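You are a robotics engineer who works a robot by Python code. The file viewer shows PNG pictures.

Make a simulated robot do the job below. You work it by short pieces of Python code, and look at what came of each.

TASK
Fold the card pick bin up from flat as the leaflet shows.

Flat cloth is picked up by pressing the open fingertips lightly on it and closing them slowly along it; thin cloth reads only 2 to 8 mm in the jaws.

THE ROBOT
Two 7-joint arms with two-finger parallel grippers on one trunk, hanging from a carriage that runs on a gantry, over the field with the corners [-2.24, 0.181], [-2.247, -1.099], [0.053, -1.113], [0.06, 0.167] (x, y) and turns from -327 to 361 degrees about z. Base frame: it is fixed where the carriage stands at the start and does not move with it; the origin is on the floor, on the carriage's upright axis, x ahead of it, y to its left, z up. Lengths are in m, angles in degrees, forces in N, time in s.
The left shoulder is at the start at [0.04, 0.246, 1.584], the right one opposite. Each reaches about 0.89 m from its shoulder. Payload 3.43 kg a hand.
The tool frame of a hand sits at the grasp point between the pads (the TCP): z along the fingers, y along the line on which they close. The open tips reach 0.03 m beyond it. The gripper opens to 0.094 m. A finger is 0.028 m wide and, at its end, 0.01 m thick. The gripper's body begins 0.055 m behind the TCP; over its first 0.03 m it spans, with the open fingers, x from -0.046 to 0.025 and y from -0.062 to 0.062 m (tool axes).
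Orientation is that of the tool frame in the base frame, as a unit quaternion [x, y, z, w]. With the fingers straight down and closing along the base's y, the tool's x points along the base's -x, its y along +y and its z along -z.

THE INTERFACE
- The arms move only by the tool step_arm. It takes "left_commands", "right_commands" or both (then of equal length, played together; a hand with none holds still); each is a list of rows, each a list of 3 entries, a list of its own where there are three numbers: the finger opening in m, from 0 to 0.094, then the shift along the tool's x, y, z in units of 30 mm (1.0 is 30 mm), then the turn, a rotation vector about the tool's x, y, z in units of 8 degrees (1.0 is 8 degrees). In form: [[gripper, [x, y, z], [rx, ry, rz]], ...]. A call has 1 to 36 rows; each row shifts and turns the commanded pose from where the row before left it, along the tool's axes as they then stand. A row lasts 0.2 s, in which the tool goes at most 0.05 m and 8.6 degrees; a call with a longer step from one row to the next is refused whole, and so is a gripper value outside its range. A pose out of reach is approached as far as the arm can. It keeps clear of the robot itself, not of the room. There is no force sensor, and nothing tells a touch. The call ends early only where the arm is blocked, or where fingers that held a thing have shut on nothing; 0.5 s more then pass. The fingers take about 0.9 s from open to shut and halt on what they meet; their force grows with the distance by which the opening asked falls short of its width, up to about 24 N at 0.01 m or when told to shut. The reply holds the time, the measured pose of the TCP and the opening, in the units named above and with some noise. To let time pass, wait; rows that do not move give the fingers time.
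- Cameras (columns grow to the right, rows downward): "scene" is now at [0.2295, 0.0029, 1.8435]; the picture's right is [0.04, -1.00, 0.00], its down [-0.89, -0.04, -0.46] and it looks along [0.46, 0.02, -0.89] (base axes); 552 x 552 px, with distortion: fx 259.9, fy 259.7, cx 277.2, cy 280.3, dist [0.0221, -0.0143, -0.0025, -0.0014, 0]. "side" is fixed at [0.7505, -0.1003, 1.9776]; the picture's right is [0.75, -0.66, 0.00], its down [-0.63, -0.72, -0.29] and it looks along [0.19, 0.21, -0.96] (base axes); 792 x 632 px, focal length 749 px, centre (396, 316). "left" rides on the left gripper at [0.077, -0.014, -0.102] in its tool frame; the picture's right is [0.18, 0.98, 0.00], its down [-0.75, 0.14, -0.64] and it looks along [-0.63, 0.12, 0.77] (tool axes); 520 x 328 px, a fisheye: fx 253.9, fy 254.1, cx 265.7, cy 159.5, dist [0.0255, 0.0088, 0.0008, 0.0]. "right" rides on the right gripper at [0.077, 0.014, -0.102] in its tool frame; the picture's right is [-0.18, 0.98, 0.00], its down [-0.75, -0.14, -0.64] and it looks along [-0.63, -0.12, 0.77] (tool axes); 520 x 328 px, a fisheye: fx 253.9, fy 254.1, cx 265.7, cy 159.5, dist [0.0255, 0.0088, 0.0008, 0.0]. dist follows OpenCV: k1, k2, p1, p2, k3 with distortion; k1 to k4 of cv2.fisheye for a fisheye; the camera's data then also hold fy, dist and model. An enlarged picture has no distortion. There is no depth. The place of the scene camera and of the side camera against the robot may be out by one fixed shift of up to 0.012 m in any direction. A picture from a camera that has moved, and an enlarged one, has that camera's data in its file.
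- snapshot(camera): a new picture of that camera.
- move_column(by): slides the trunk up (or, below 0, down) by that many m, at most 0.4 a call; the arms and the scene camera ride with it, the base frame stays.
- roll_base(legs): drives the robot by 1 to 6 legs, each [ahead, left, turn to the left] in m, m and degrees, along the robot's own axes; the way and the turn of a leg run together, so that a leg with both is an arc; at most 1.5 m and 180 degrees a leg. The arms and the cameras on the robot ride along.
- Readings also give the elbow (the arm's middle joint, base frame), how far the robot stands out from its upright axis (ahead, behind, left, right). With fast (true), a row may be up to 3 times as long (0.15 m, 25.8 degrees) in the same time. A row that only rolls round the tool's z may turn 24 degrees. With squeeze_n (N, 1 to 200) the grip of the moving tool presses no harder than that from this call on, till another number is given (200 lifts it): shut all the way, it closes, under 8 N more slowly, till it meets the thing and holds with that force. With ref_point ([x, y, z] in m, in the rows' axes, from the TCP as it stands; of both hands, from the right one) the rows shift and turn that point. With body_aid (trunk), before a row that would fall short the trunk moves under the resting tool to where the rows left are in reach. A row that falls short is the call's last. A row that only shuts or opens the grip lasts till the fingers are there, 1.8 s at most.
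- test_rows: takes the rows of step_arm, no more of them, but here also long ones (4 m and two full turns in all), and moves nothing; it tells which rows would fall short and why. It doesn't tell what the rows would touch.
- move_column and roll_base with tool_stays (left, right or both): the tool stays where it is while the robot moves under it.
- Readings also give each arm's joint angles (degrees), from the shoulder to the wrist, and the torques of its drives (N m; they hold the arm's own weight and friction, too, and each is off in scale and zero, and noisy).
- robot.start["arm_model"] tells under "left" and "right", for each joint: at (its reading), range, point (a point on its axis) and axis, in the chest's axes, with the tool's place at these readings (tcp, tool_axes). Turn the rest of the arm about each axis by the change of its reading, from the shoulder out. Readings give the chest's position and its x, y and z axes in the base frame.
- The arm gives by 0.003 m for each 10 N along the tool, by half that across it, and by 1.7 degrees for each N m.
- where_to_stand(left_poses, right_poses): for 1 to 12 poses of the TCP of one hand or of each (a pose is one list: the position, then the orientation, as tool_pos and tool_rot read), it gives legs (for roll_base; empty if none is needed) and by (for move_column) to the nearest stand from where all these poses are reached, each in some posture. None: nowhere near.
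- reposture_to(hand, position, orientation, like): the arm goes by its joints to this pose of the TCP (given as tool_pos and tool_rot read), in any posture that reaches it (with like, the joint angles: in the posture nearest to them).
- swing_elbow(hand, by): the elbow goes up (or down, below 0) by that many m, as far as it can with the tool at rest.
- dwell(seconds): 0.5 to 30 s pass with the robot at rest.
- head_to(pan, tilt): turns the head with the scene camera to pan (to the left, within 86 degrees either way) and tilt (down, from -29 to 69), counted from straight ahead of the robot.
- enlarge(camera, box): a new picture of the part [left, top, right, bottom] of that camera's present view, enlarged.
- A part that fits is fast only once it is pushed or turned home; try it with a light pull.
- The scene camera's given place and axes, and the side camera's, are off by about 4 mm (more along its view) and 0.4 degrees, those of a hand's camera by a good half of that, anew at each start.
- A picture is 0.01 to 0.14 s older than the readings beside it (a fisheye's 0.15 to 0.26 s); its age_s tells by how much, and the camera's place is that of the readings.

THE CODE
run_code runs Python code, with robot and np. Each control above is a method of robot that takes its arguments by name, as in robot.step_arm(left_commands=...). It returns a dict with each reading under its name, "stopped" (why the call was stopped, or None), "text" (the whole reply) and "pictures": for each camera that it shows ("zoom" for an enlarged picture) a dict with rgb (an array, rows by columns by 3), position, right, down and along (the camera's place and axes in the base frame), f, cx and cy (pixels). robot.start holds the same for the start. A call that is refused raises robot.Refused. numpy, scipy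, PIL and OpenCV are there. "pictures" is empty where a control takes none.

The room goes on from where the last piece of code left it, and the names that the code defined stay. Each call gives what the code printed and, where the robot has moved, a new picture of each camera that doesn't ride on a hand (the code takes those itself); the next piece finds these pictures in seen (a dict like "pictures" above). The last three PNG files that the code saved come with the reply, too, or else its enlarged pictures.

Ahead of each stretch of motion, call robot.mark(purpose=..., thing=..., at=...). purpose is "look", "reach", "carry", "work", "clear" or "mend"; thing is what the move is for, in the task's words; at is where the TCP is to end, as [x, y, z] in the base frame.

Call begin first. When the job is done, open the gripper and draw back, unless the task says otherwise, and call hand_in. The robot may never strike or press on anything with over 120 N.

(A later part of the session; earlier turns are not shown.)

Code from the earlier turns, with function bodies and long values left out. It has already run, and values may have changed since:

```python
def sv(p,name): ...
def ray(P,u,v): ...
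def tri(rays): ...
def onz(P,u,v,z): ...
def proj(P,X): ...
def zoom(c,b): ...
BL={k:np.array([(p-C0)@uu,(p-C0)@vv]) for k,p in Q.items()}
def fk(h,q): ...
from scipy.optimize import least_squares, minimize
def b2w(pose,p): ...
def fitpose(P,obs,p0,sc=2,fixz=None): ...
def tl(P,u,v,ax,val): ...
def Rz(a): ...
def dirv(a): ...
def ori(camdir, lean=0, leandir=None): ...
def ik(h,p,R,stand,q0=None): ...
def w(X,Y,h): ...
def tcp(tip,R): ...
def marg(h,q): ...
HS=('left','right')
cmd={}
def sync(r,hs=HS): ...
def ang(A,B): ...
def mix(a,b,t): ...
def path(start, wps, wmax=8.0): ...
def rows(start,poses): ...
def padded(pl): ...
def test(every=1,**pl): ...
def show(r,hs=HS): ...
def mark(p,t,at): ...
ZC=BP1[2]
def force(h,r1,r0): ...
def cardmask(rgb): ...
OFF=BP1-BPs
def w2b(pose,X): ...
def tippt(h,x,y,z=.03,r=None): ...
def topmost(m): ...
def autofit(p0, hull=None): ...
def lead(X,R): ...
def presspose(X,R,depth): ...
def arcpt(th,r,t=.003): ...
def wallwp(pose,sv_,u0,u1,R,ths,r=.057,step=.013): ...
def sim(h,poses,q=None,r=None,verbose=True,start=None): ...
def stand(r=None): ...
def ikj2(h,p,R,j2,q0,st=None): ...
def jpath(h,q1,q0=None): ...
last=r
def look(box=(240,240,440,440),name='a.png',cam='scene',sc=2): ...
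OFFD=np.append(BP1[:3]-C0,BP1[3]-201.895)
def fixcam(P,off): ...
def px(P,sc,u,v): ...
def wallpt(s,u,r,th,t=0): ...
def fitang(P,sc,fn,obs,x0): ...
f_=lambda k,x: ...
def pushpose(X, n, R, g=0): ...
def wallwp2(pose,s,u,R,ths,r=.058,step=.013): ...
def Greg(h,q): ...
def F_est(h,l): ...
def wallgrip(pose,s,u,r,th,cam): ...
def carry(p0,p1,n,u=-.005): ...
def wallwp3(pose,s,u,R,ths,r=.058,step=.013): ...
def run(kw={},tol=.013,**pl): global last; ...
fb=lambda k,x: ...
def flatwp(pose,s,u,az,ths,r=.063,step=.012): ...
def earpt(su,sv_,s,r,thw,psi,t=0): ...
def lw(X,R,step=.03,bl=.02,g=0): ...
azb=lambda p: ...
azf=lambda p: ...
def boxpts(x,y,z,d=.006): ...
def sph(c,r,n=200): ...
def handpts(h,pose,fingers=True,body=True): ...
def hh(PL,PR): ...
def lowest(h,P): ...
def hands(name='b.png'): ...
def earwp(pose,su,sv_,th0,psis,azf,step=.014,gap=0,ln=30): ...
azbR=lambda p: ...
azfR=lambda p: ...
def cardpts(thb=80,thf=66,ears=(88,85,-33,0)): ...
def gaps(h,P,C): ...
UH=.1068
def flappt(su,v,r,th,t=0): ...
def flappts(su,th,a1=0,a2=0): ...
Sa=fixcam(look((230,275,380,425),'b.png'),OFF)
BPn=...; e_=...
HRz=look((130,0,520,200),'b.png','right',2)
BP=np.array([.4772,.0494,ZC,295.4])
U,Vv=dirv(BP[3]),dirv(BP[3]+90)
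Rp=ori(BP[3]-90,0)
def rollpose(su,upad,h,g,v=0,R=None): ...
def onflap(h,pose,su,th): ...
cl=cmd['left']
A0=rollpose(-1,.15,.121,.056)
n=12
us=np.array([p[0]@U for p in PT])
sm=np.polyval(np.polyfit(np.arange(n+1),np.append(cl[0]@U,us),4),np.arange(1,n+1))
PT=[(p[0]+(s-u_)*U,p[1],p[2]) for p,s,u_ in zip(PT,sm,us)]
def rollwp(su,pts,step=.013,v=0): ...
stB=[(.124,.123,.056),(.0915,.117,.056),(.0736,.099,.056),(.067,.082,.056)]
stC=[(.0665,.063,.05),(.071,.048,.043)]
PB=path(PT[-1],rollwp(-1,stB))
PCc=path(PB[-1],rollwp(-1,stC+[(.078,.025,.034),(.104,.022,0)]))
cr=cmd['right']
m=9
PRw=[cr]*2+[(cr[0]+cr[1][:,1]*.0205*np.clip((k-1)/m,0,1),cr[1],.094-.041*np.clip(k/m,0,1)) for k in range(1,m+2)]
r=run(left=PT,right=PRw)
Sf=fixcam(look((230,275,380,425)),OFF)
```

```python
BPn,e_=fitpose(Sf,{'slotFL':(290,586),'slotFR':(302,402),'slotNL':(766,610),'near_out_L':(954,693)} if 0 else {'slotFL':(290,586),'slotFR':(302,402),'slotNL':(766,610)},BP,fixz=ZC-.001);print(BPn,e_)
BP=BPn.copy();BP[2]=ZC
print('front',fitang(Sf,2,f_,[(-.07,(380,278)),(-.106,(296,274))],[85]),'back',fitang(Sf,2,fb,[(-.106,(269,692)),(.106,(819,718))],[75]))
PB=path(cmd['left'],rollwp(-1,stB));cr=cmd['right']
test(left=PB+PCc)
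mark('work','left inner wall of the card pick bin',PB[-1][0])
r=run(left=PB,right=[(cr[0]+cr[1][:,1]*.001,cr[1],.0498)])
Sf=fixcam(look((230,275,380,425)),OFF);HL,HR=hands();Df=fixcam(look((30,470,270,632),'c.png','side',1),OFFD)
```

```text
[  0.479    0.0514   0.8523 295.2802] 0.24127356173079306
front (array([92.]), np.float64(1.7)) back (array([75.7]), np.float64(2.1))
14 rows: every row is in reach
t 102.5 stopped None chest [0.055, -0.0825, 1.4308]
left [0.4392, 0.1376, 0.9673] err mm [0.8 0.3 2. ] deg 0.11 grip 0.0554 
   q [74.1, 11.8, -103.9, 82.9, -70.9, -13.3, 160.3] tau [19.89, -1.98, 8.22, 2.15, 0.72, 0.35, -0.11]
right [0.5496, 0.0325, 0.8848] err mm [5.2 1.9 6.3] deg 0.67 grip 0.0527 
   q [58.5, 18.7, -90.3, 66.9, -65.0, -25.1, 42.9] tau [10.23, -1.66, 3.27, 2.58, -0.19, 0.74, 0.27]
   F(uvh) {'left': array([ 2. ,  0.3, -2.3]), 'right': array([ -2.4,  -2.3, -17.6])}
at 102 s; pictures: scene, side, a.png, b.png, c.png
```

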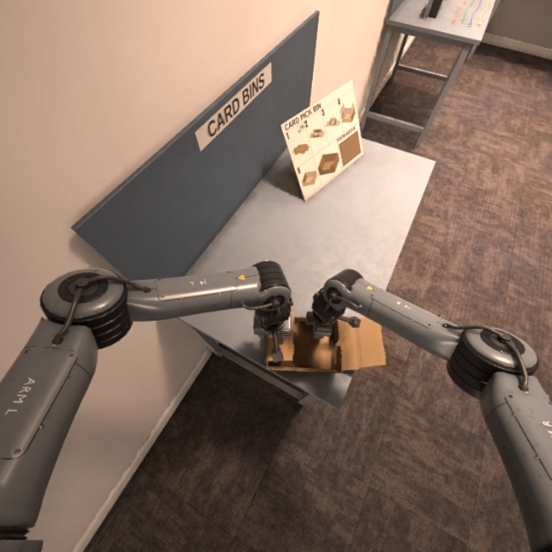

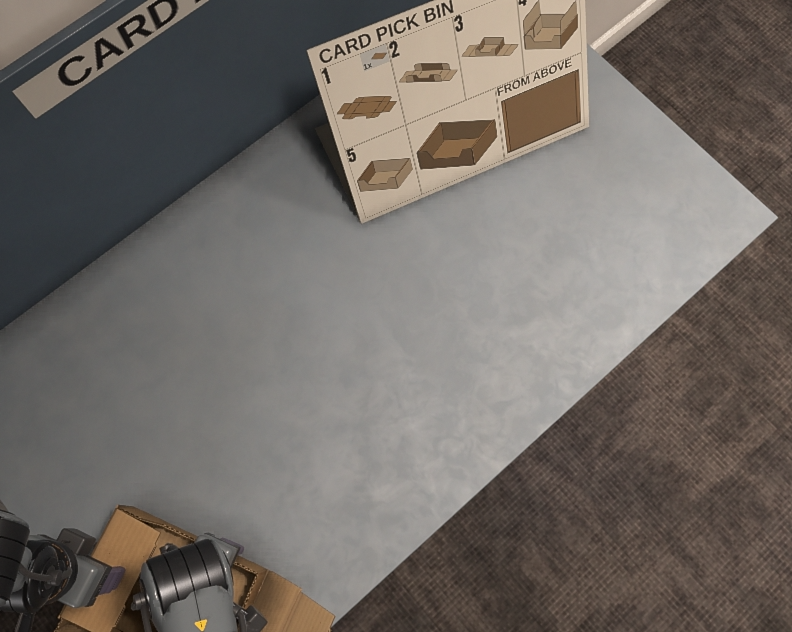

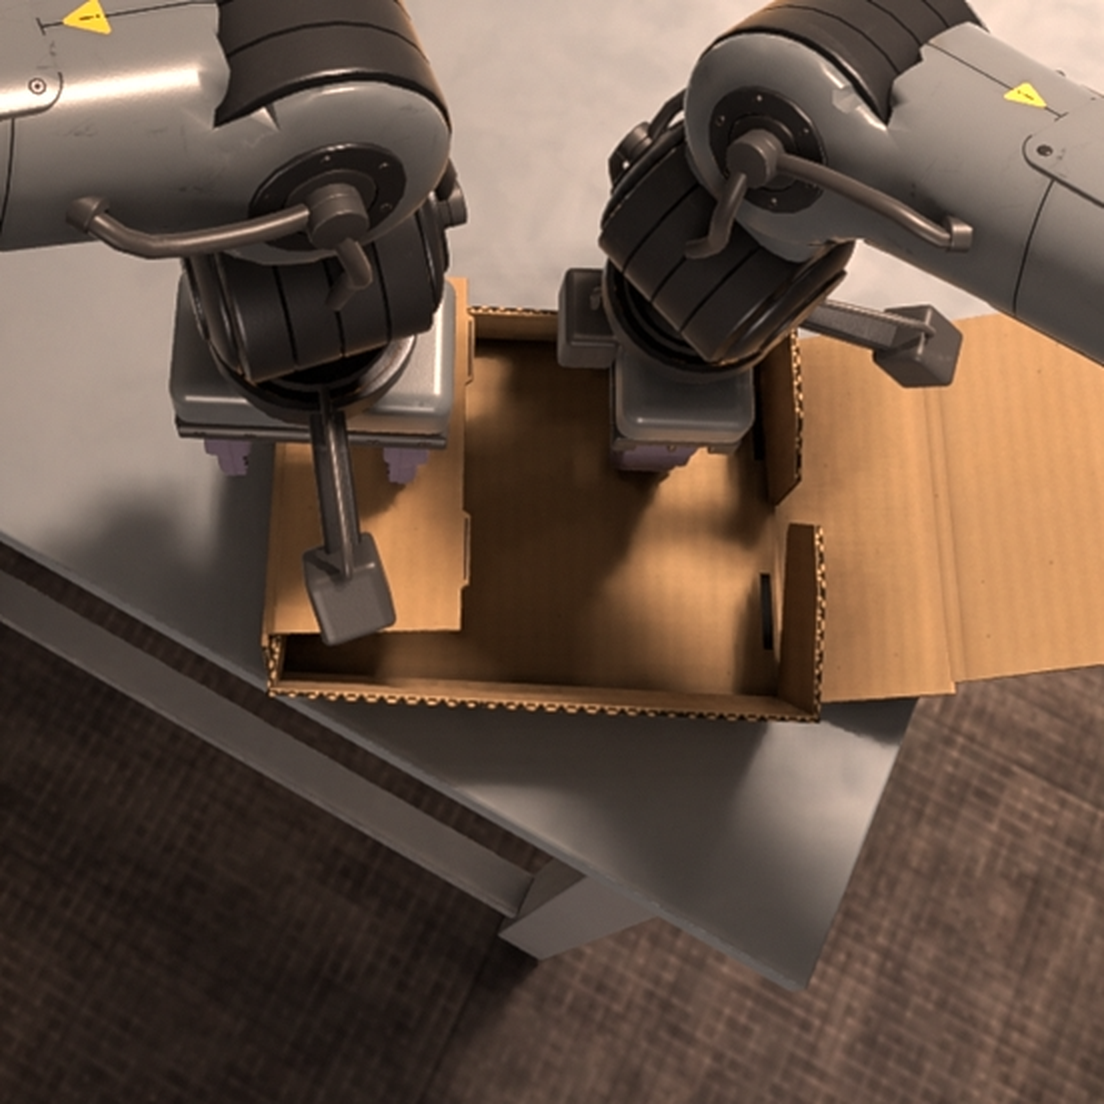

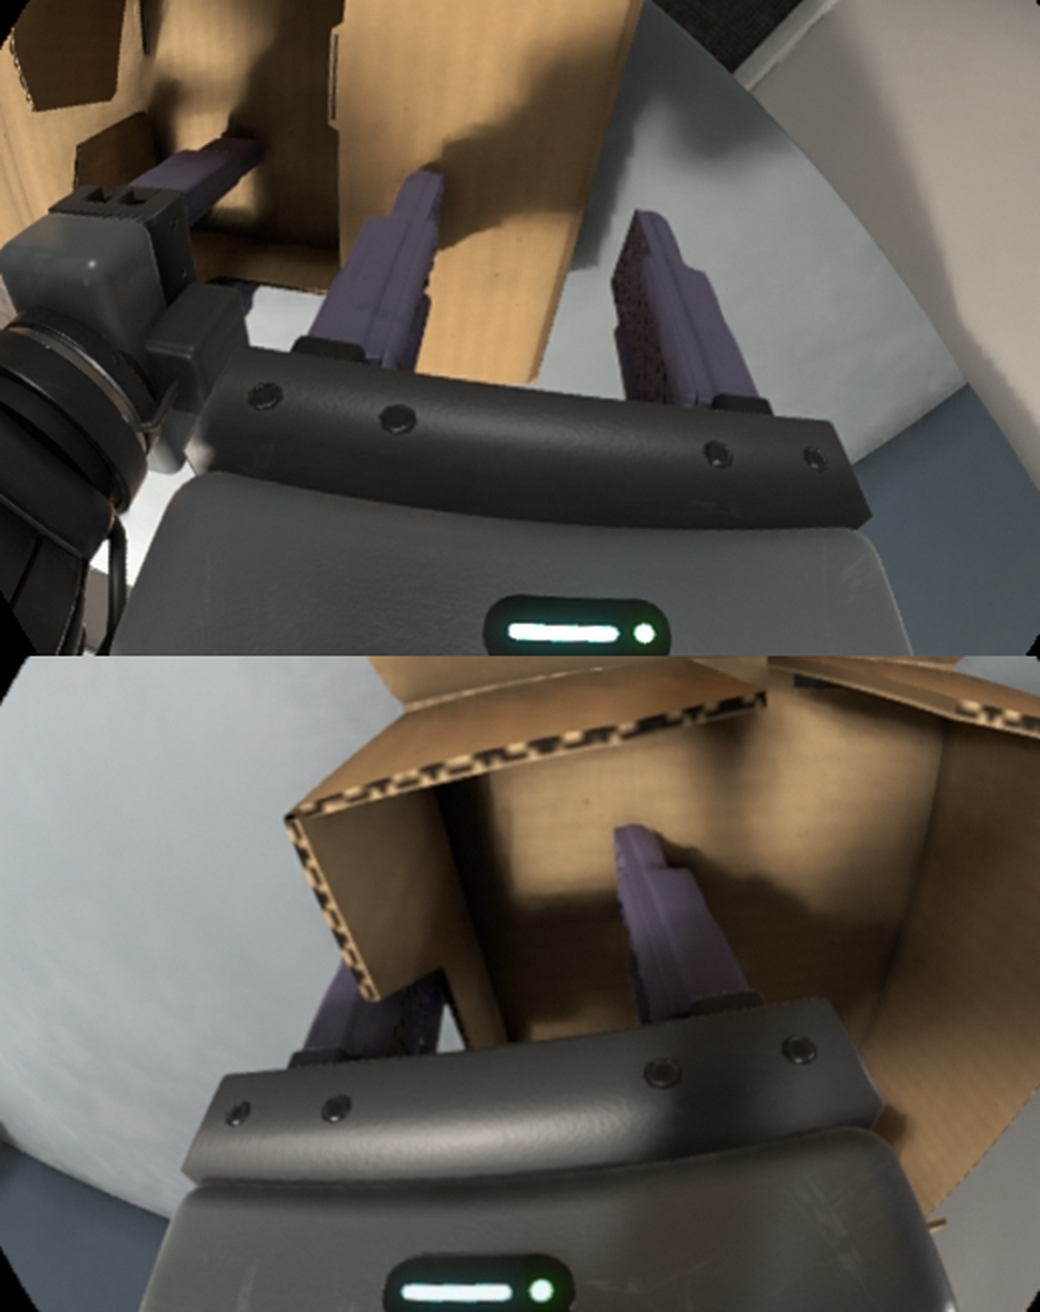

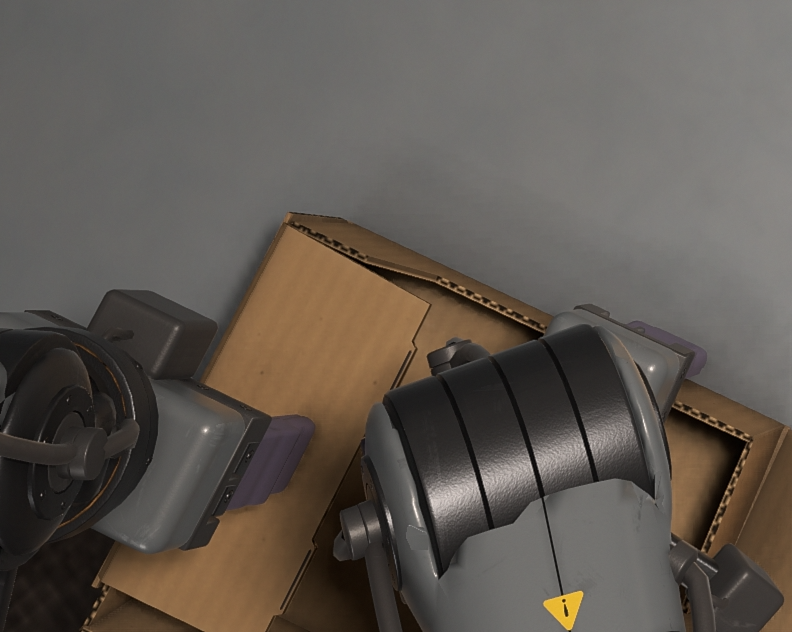

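```python
cr=cmd['right']
PCc=[cmd['left']]*2+path(cmd['left'],rollwp(-1,[(.0665,.063,.052),(.071,.048,.045),(.078,.026,.036)],step=.009))
mark('work','left inner wall of the card pick bin',PCc[-1][0])
r=run(left=PCc,right=[(cr[0]-cr[1][:,1]*.003,cr[1],.056)])
Sf=fixcam(look((230,275,380,425)),OFF);HL,HR=hands();Df=fixcam(look((30,470,270,632),'c.png','side',1),OFFD)
```

```text
t 104.7 stopped stopped in row 9 (left hand): the arm was blocked; the commanded pose is now the measured one chest [0.0534, -0.0822, 1.4292]
left [0.4402, 0.1345, 0.9458] err mm [ 2.2 -3.7 36.5] deg 2.09 grip 0.0403 
   q [71.2, 12.1, -103.3, 80.4, -68.0, -14.1, 156.5] tau [17.39, -3.29, 7.14, 1.49, 1.61, 0.12, -0.16]
right [0.5503, 0.0325, 0.8852] err mm [3.2 0.6 6.4] deg 1.1 grip 0.0558 
   q [58.8, 18.5, -90.2, 66.4, -65.6, -24.8, 42.7] tau [16.64, -2.06, 7.02, 3.6, 0.18, 0.28, 0.18]
time: 104.7
left_tool_pos: [0.4402, 0.1345, 0.9458]
left_tool_rot: [-0.217, 0.976, -0.018, 0.001]
left_gripper_width: 0.0403
left_joint angles: [71.2, 12.1, -103.3, 80.4, -68.0, -14.1, 156.5]
left_joint torques: [17.39, -3.29, 7.14, 1.49, 1.61, 0.12, -0.16]
left_elbow: [0.2473, 0.3292, 1.3141]
right_tool_pos: [0.5503, 0.0325, 0.8852]
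right_tool_rot: [0.846, -0.532, 0.016, -0.021]
right_gripper_width: 0.0558
right_joint angles: [58.8, 18.5, -90.2, 66.4, -65.6, -24.8, 42.7]
right_joint torques: [16.64, -2.06, 7.02, 3.6, 0.18, 0.28, 0.18]
right_elbow: [0.4845, -0.2372, 1.2609]
left joints allow a turn about the tool's z of: [250.0, -20.0]
right joints allow a turn about the tool's z of: [290.0, -250.0]
trunk travel left (down, up): [-0.584, 0.197]
robot x, y, heading: [0.0528, -0.0807, 25.8]
stands out: [0.569, 0.094, 0.362, 0.395]
chest position: [0.0534, -0.0822, 1.4292]
chest axes: [[0.9004, 0.435, 0.0007], [-0.435, 0.9004, 0.0003], [-0.0005, -0.0005, 1.0]]
head pan, tilt: [2.4, 62.7]
stopped in row 9 (left hand): the arm was blocked; the commanded pose is now the measured one
Traceback (most recent call last):
  File "code59", line 5, in <module>
    r=run(left=PCc,right=[(cr[0]-cr[1][:,1]*.003,cr[1],.056)])
  File "code38", line 9, in run
    if bad: show(r,pl);print(r['text']);raise RuntimeError('stopped')
                                        ^^^^^^^^^^^^^^^^^^^^^^^^^^^^^
RuntimeError: stopped
at 105 s; pictures: scene, side
```

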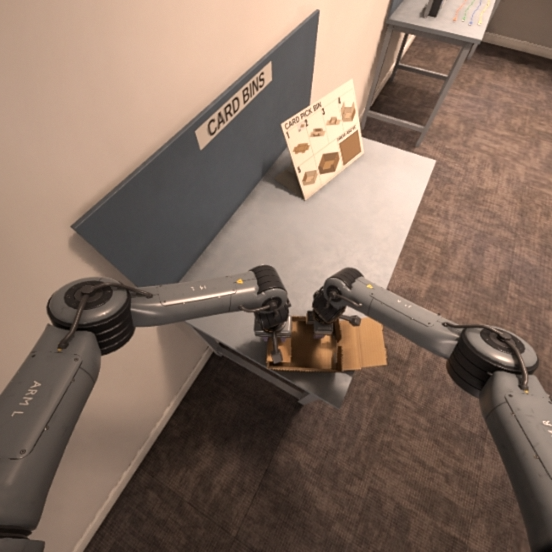

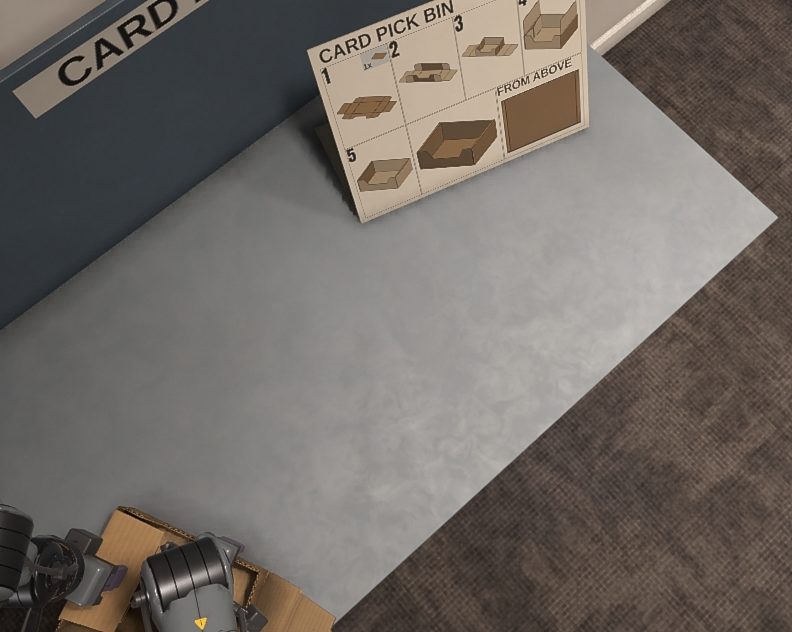

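```python
print({h:(Rz(BP[3]).T@F_est(h,last)).round(1) for h in HS})
for y in(1,-1): print('L',[w2b(BP,tippt('left',0,y*last['left_gripper_width']/2,z)) for z in(.03,-.02)])
for y in(1,-1): print('R',[w2b(BP,tippt('right',0,y*last['right_gripper_width']/2,z)) for z in(.03,-.02)])
Sf=fixcam(look((250,300,350,400)),OFF);HL,HR=hands();Df=fixcam(look((50,495,200,632),'c.png','side',1.5),OFFD)
```

```text
{'left': array([  4.8,   2.6, -10.6]), 'right': array([-2. , -0.7, -5. ])}
L [array([-0.1108,  0.0003,  0.0618]), array([-0.1126,  0.0006,  0.1118])]
L [array([-0.0706,  0.0002,  0.0633]), array([-0.0723,  0.0005,  0.1132])]
R [array([0.0478, 0.0301, 0.0005]), array([0.0476, 0.0275, 0.0504])]
R [array([0.0474, 0.0859, 0.0034]), array([0.0472, 0.0832, 0.0534])]
at 105 s; pictures: a.png, b.png, c.png
```

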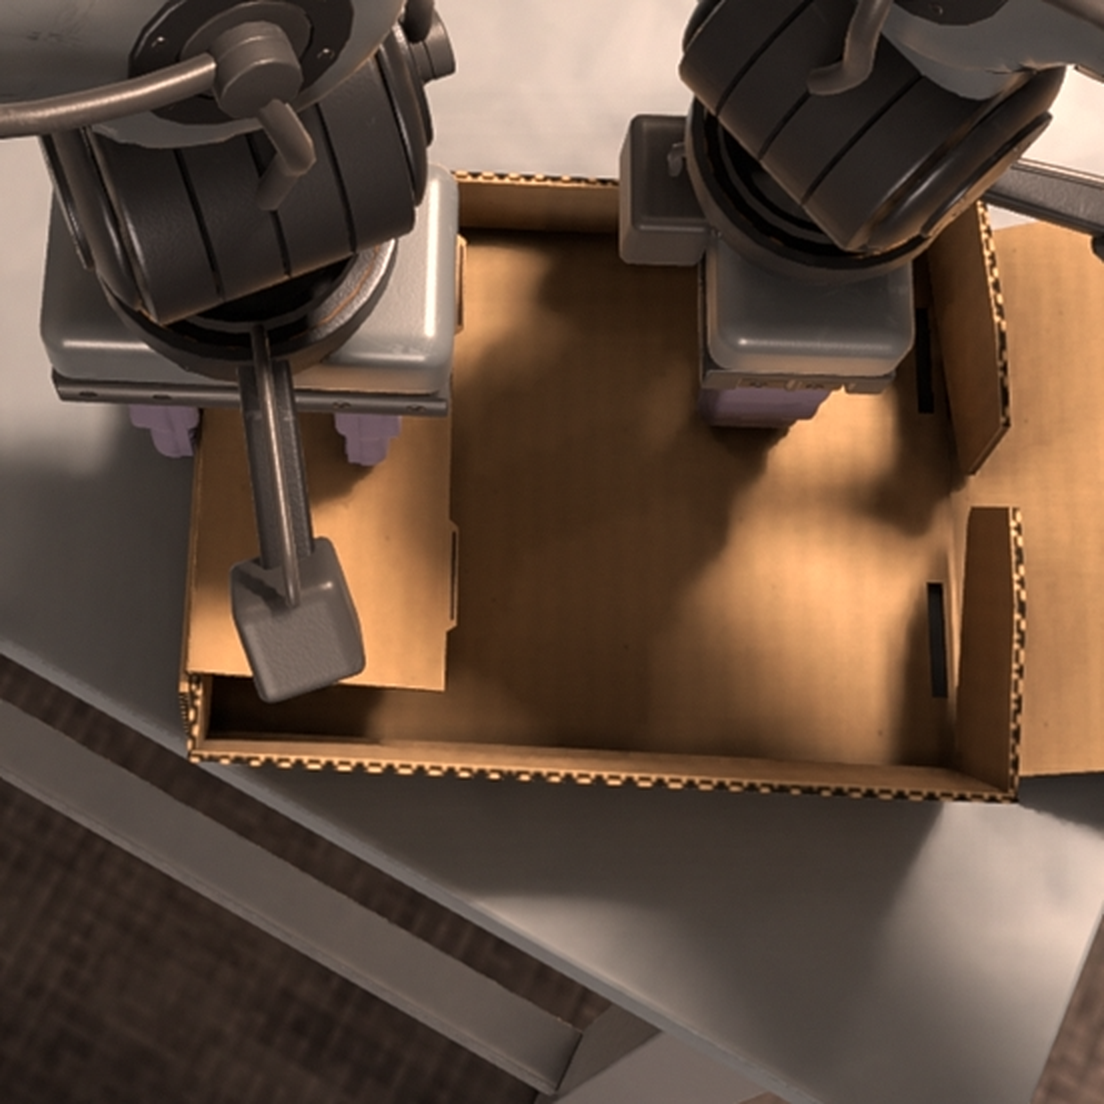

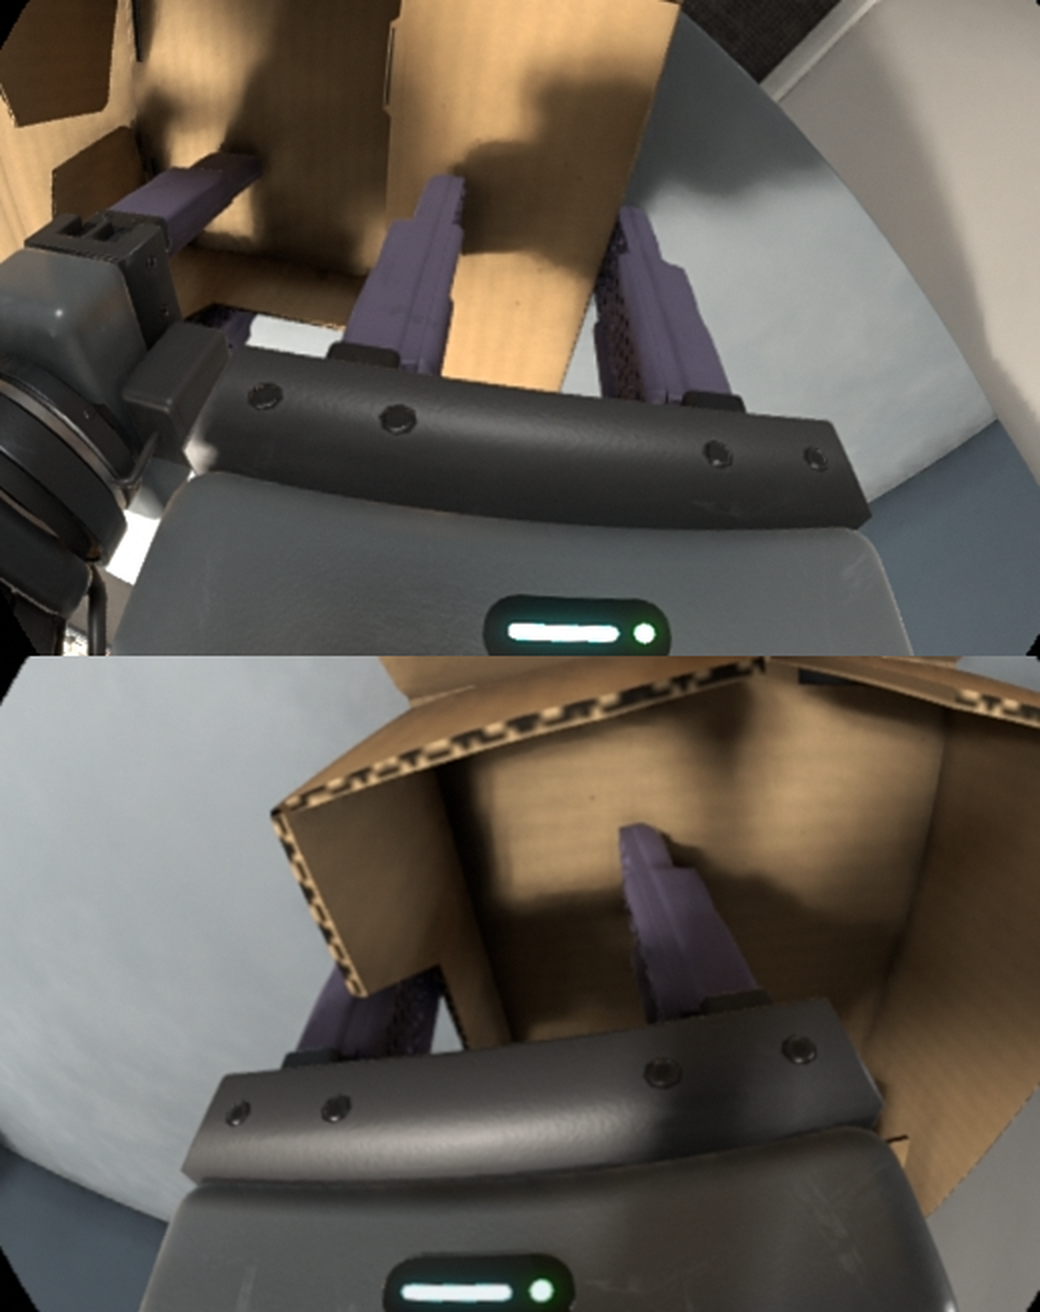

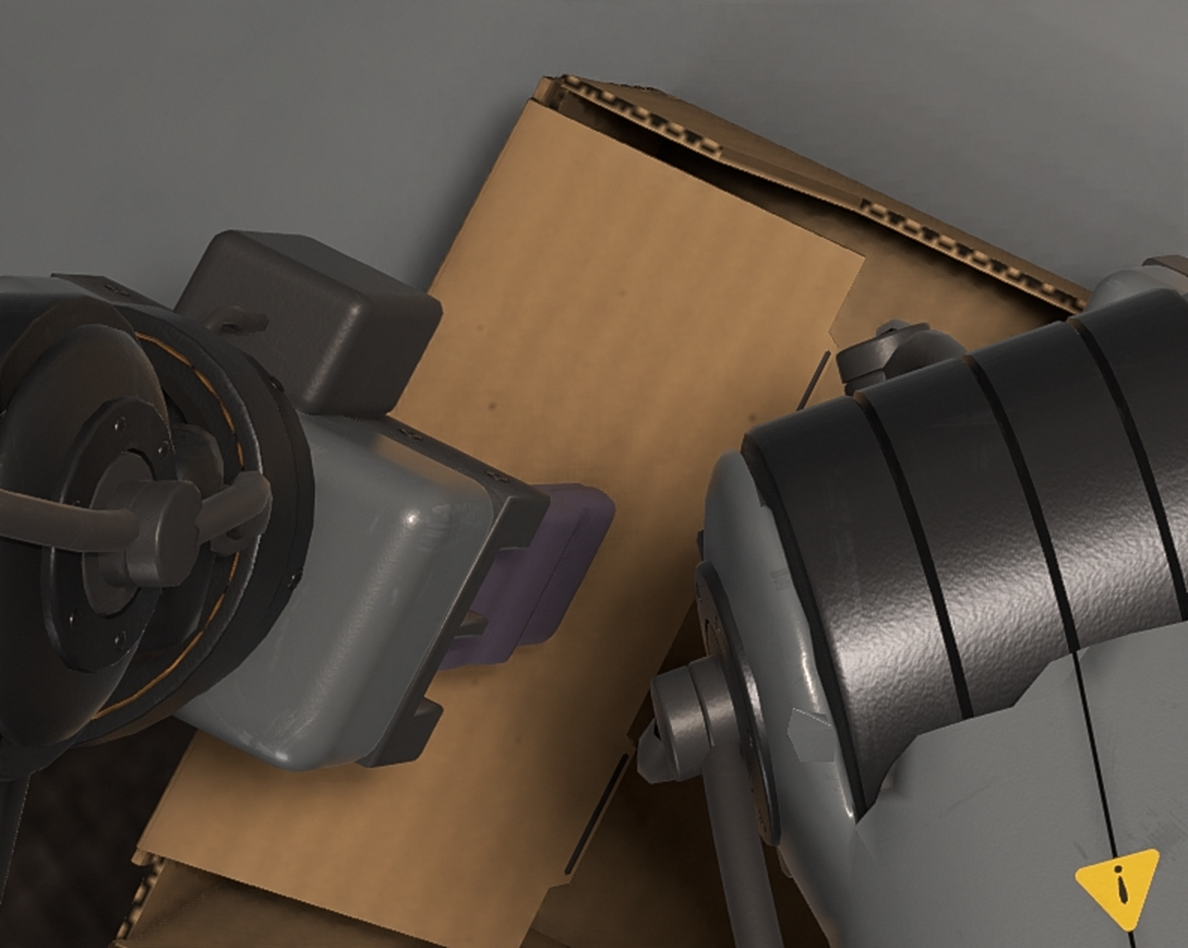

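```python
Sz=fixcam(look((258,350,286,378)),OFF)
Dz=fixcam(look((108,500,140,526),'b.png','side',1),OFFD)
Dz2=fixcam(look((45,600,85,632),'c.png','side',1),OFFD)
# inner wall's corners
p1,e1=tri([ray(Sf,*px(Sf,2,188,671)),ray(Df,*px(Df,1.5,141,848))]);print(w2b(BP,p1),e1)
p1,e1=tri([ray(Sf,*px(Sf,2,447,631)),ray(Df,*px(Df,1.5,549,888))]);print(w2b(BP,p1),e1)
p1,e1=tri([ray(Sf,*px(Sf,2,450,520)),ray(Df,*px(Df,1.5,627,736))]);print(w2b(BP,p1),e1)
print('back',fitang(Sf,2,fb,[(-.106,(190,760)),(.106,(1017,797))],[75]))
```

```text
[-0.1051 -0.0756  0.0799] 0.000389116125856121
[-0.0386 -0.0574  0.0549] 0.0006055196442867383
[-0.0385 -0.0279  0.0538] 0.0006196371461217681
back (array([75.2]), np.float64(5.3))
at 105 s; pictures: a.png, b.png, c.png
```

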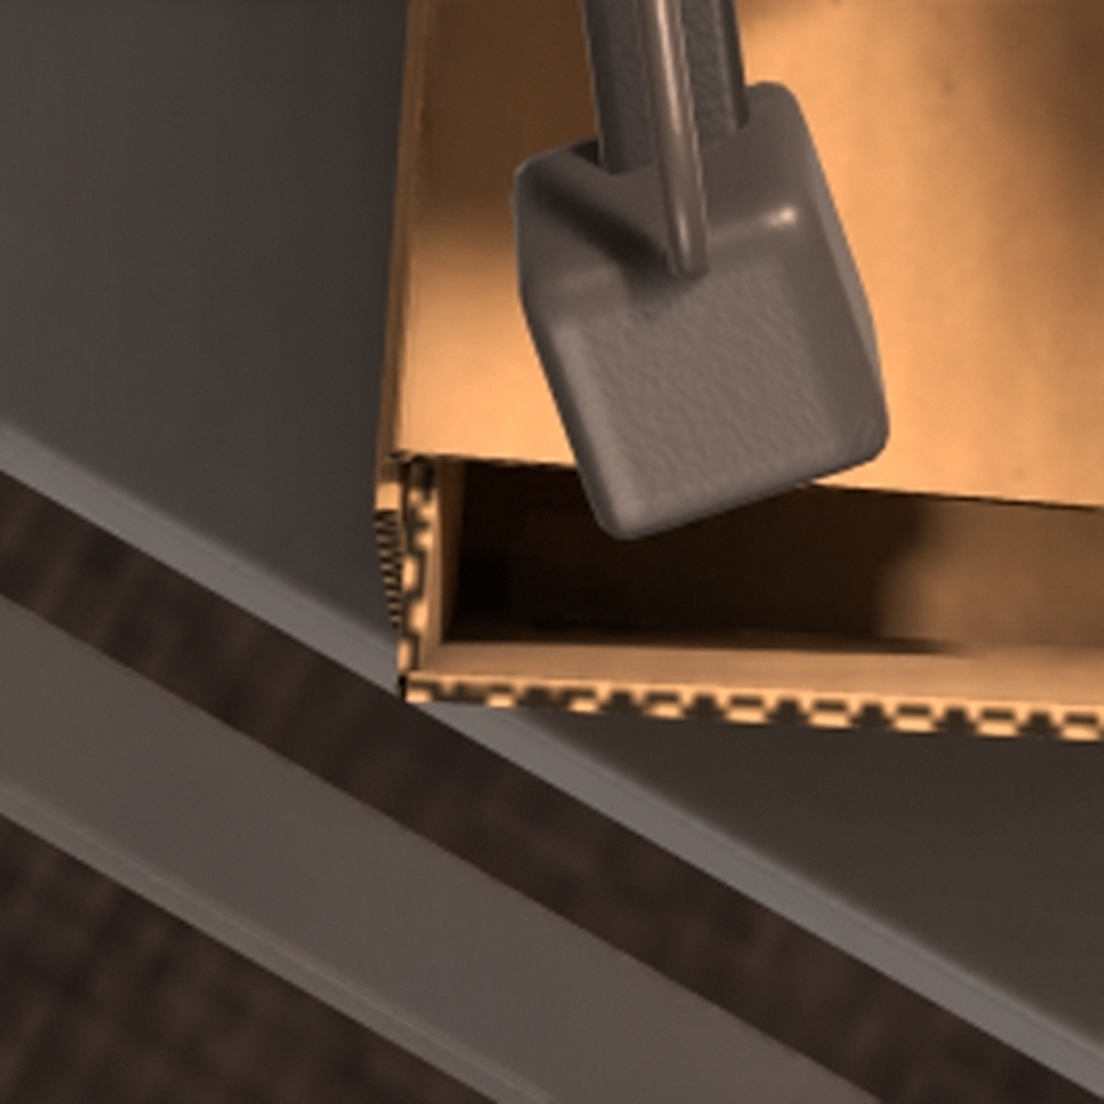

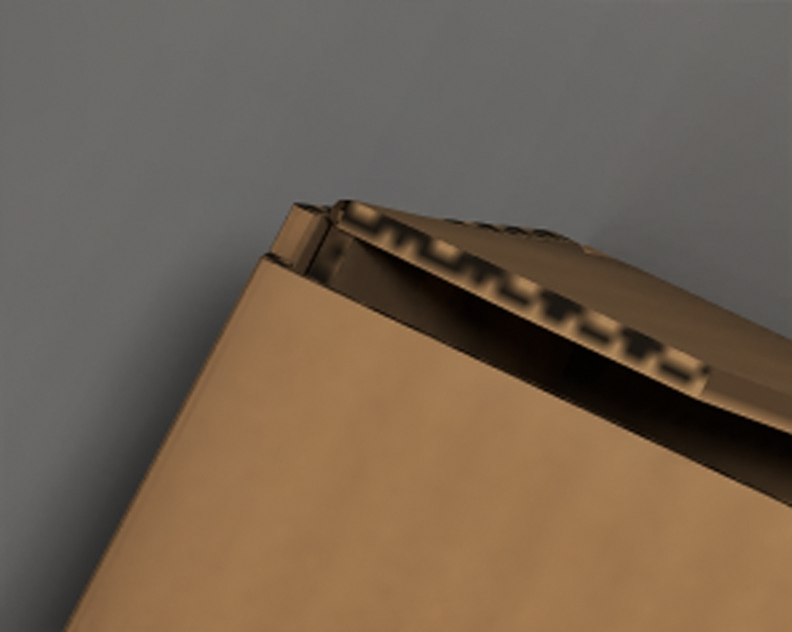

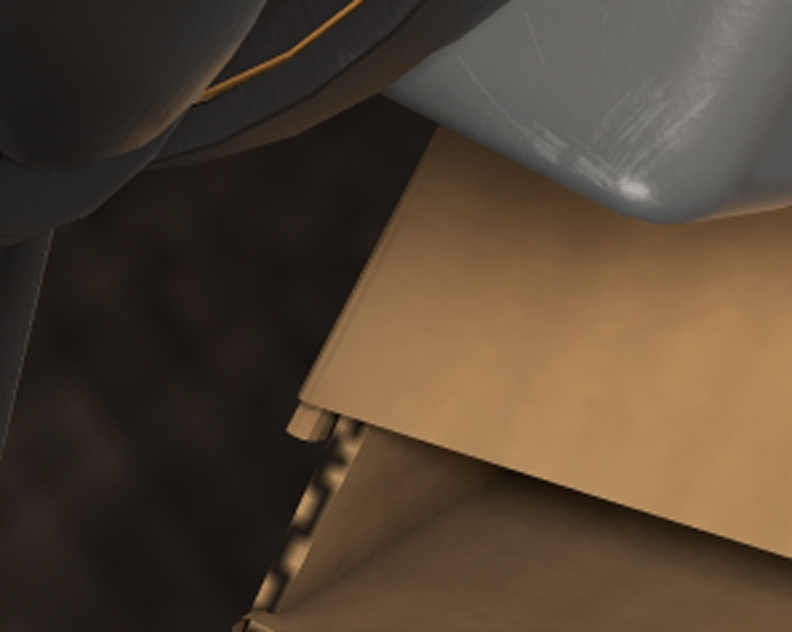

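```python
sync(last);cmd['left']=(*cmd['left'][:2],.040);cmd['right']=(*cmd['right'][:2],.056)
cr=cmd['right'];Re=ori(BP[3],0)
PR=path(cr,[(cr[0]+[0,0,.015]+.004*Vv,cr[1],.064,.015,.005),(cr[0]+[0,0,.097]+.014*Vv+.015*U,Re,.075,.028,.02),(tcp(b2w(BP,[.112,0,.094]),Re),Re,.06,.028)])
gaps('right',PR,np.vstack([cardpts(75,75,(90,90,87,72)),flappts(1,42)]));hh([cmd['left']],PR);test(right=PR)
mark('mend','right ears of the card pick bin',PR[-1][0])
r=run(right=PR)
Sf=fixcam(look((250,300,370,420)),OFF);HL,HR=hands();Df=fixcam(look((100,480,300,632),'c.png','side',1.5),OFFD)
```

```text
right card gap [0.003 0.005 0.008 0.026 0.029 0.023 0.02 ]
hand gap 0.036 at row 1 of 7
7 rows: every row is in reach
t 107.0 stopped None chest [0.0528, -0.0833, 1.432]
right [0.5254, -0.0493, 0.975] err mm [-1.4  0.6 -2.3] deg 0.27 grip 0.0599 
   q [70.0, 35.5, -96.6, 96.0, -73.1, -18.1, 59.3] tau [18.29, 0.11, 9.54, 2.08, -0.18, -0.01, 0.11]
   F(uvh) {'left': array([-0.1,  0.9, -5.2]), 'right': array([ 0.2, -0.1,  0.8])}
at 107 s; pictures: scene, side, a.png, b.png, c.png
```

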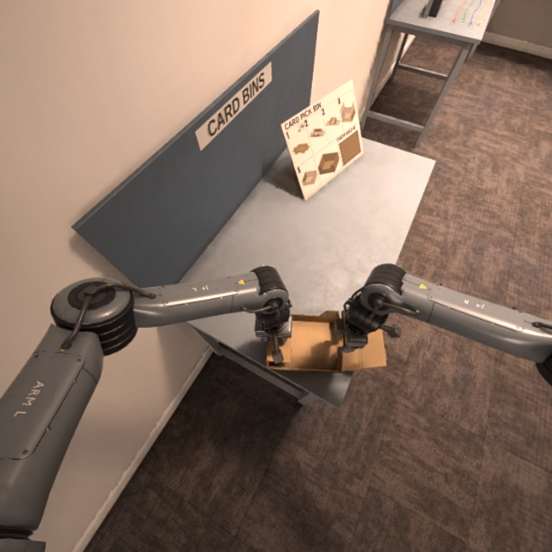

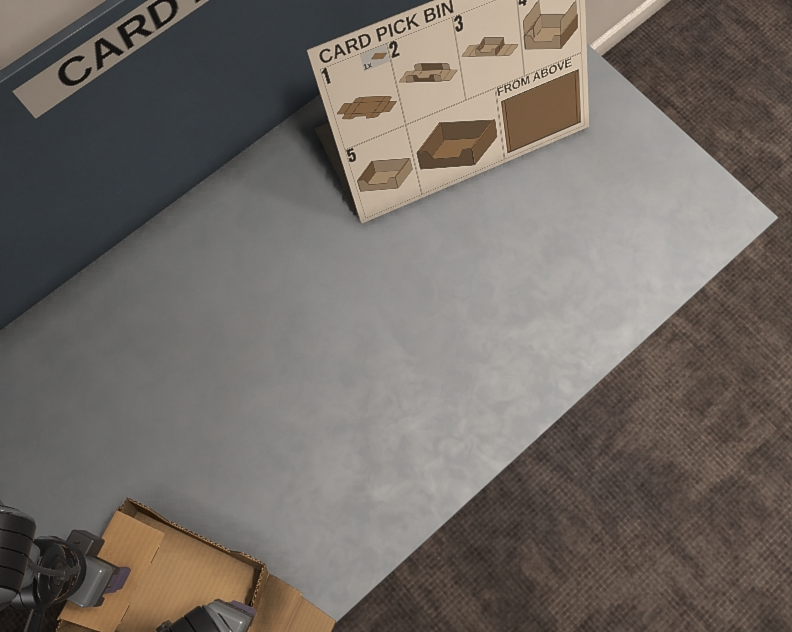

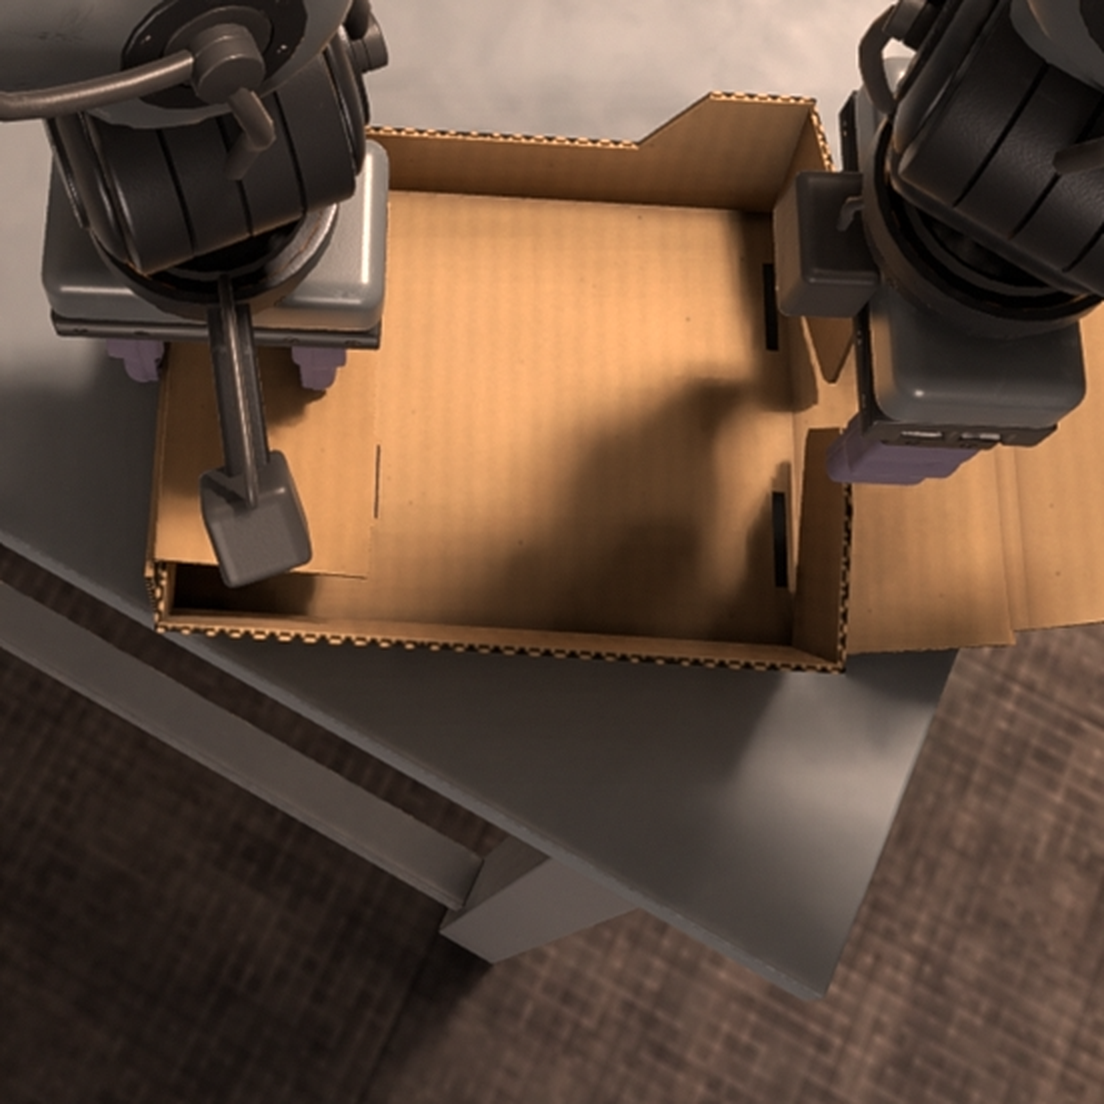

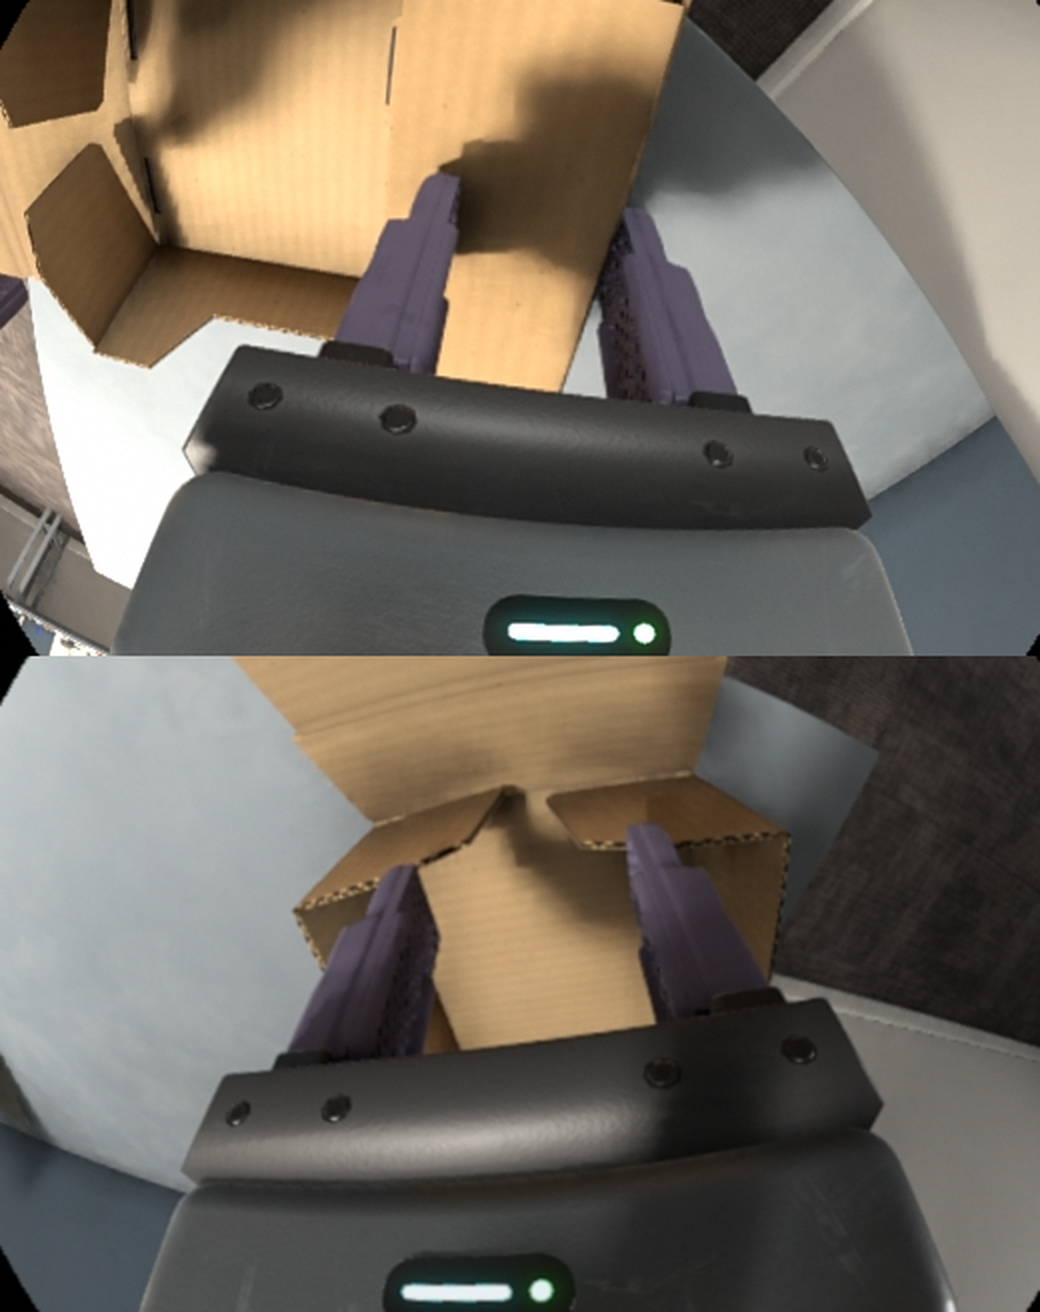

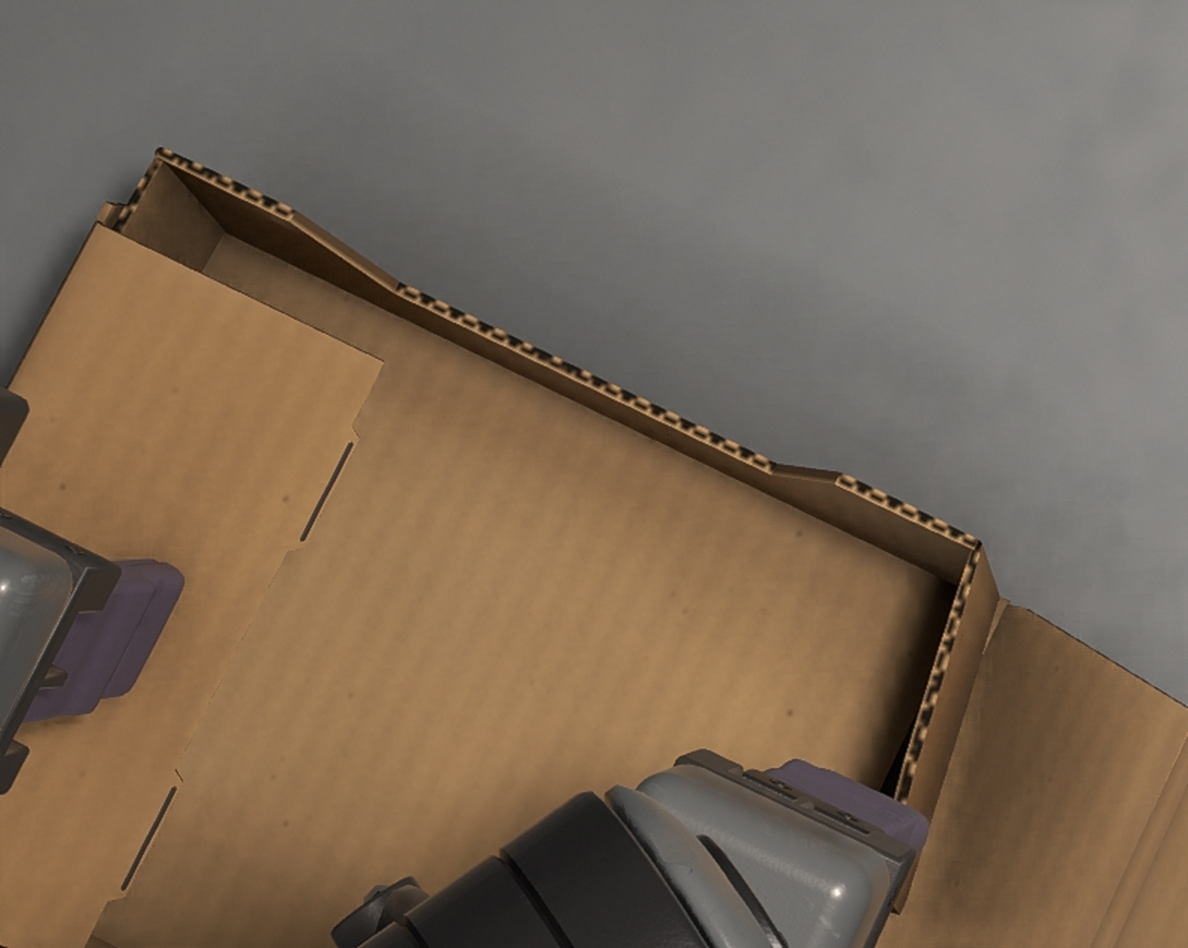

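```python
def fitall(obs,x0,fn):
    def f(x):
        pose=np.array([x[0],x[1],ZC,x[2]]);o=[]
        for P,sc,k,uv in obs:
            X=b2w(pose,np.array(fn(k,x[3:]),float));o_,d_=ray(P,*px(P,sc,*uv));o.append(np.cross(X-o_,d_)*1000)
        return np.concatenate(o)
    s=least_squares(f,x0,x_scale=[.01,.01]+[1]*(len(x0)-2));print(s.x.round(4),np.linalg.norm(s.fun.reshape(-1,3),axis=1).round(1));return s.x
def mp(k,a):
    thb,thf,pb,pf=a
    if isinstance(k,str): return [*BL[k],0]
    t=k[0];th=thb if k[1]<0 else thf
    if t=='w': return wallpt(k[1],k[2],.0725,th)
    return earpt(1,k[1],k[2],k[3],th,pb if k[1]<0 else pf)[0]
obs=[(Sf,2,'slotNL',(781,539)),(Sf,2,'slotNR',(770,307)),(Sf,2,('w',-1,-.105),(158,629)),(Sf,2,('w',-1,.105),(842,668)),(Sf,2,('w',1,.105),(812,101)),(Sf,2,('w',1,.07),(711,95)),
(Df,1.5,('w',1,-.105),(160,151)),(Df,1.5,('w',1,.105),(979,543)),(Df,1.5,('w',1,.07),(838,478)),
(HR,2,('e',1,.072,.0545),(468,844-656)),(HR,2,('e',-1,.072,.0545),(581,846-656)),(HR,2,('w',1,.105),(296,910-656)),(HR,2,('w',-1,.105),(789,834-656)),
(HL,2,('e',1,.072,.0545),(27,214)),(HL,2,('e',-1,.072,.0545),(11,126))]
x=fitall(obs,[BP[0],BP[1],BP[3],75,75,87,72],mp)
BP=np.array([x[0],x[1],ZC,x[2]]);U,Vv=dirv(BP[3]),dirv(BP[3]+90)
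for s_,uvR,uvL in((1,(468,188),(27,214)),(-1,(581,190),(11,126))):
    p1,e1=tri([ray(HR,*px(HR,2,*uvR)),ray(HL,*px(HL,2,*uvL))]);print('tri',w2b(BP,p1),e1,[mp(('e',s_,s,r_),x[3:]) for s,r_ in((.072,.0545),(.047,.067))])
for y in(1,-1): print('R',w2b(BP,tippt('right',0,y*.035)),'L',w2b(BP,tippt('left',0,y*last['left_gripper_width']/2)))
show(last,['left'])
```

```text
[  0.4764   0.0482 295.0541  78.5125  77.0798  86.9083  80.5297] [0.1 0.7 0.9 1.4 1.  0.9 0.5 0.7 1.  3.4 2.1 2.8 1.4 3.  3.2]
tri [0.1164 0.0214 0.0647] 0.002157777869657907 [array([0.1163, 0.0195, 0.0678]), array([0.1122, 0.0463, 0.0745])]
tri [ 0.1084 -0.0172  0.0646] 0.0023817876558662773 [array([ 0.1084, -0.0169,  0.0665]), array([ 0.107 , -0.0439,  0.0738])]
R [ 0.1092 -0.0318  0.0916] L [-0.1126  0.0031  0.0598]
R [0.1088 0.0382 0.0918] L [-0.0673  0.003   0.0612]
t 107.0 stopped None chest [0.0528, -0.0833, 1.432]
left [0.4409, 0.1319, 0.9438] err mm [ 0.7 -2.6 -2. ] deg 0.28 grip 0.0453 
   q [70.9, 11.5, -103.6, 79.6, -67.8, -14.3, 156.3] tau [18.66, -1.72, 6.76, 0.99, 0.12, 0.09, -0.11]
at 107 s; pictures: none, as the robot has not moved
```

```python
sync(last);cmd['left']=(*cmd['left'][:2],.045)
Re=ori(BP[3]-2,0);Rp=ori(BP[3]-90,0)
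def ep(h,g,u=.1095): return (tcp(b2w(BP,[u,.001,h]),Re),Re,g)
PR=[ep(.087,.084),ep(.081,.084),ep(.076,.084),ep(.0725,.084),ep(.0705,.083),ep(.0695,.079),ep(.0683,.075,.109),ep(.067,.07,.1085),ep(.0657,.065,.108),ep(.0645,.061,.1075),ep(.0633,.057,.107),ep(.0625,.057,.107)]
PL=[cmd['left']]*3+path(cmd['left'],rollwp(-1,[(.0668,.070,.046)],step=.004,v=.003))
mark('mend','right ears of the card pick bin',PR[-1][0])
r=run(left=PL,right=PR)
for y in(1,-1): print('R',w2b(BP,tippt('right',0,y*(r['right_gripper_width']/2+.005))),'L',w2b(BP,tippt('left',0,y*last['left_gripper_width']/2)))
Sf=fixcam(look((250,300,370,420)),OFF);HL,HR=hands();Df=fixcam(look((100,480,300,632),'c.png','side',1.5),OFFD)
```

```text
t 110.3 stopped None chest [0.0532, -0.0835, 1.432]
left [0.4397, 0.1334, 0.9534] err mm [-1.4  2.6  0.1] deg 0.43 grip 0.0448 
   q [71.9, 10.3, -103.6, 79.7, -70.5, -14.8, 158.2] tau [20.93, -0.6, 7.78, 1.12, 0.01, 0.01, -0.13]
right [0.5217, -0.05, 0.9511] err mm [-0.9 -1.7  5.3] deg 0.39 grip 0.056 
   q [67.4, 34.5, -97.1, 93.3, -70.5, -19.9, 59.5] tau [13.01, 0.19, 5.83, 1.67, 0.2, 0.11, 0.08]
   F(uvh) {'left': array([-0.9,  1.3, -0.7]), 'right': array([ -1.1,   0.1, -12.6])}
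R [ 0.1069 -0.0334  0.0676] L [-0.1153  0.003   0.0702]
R [0.1094 0.0326 0.068 ] L [-0.0705  0.0028  0.07  ]
at 110 s; pictures: scene, side, a.png, b.png, c.png
```

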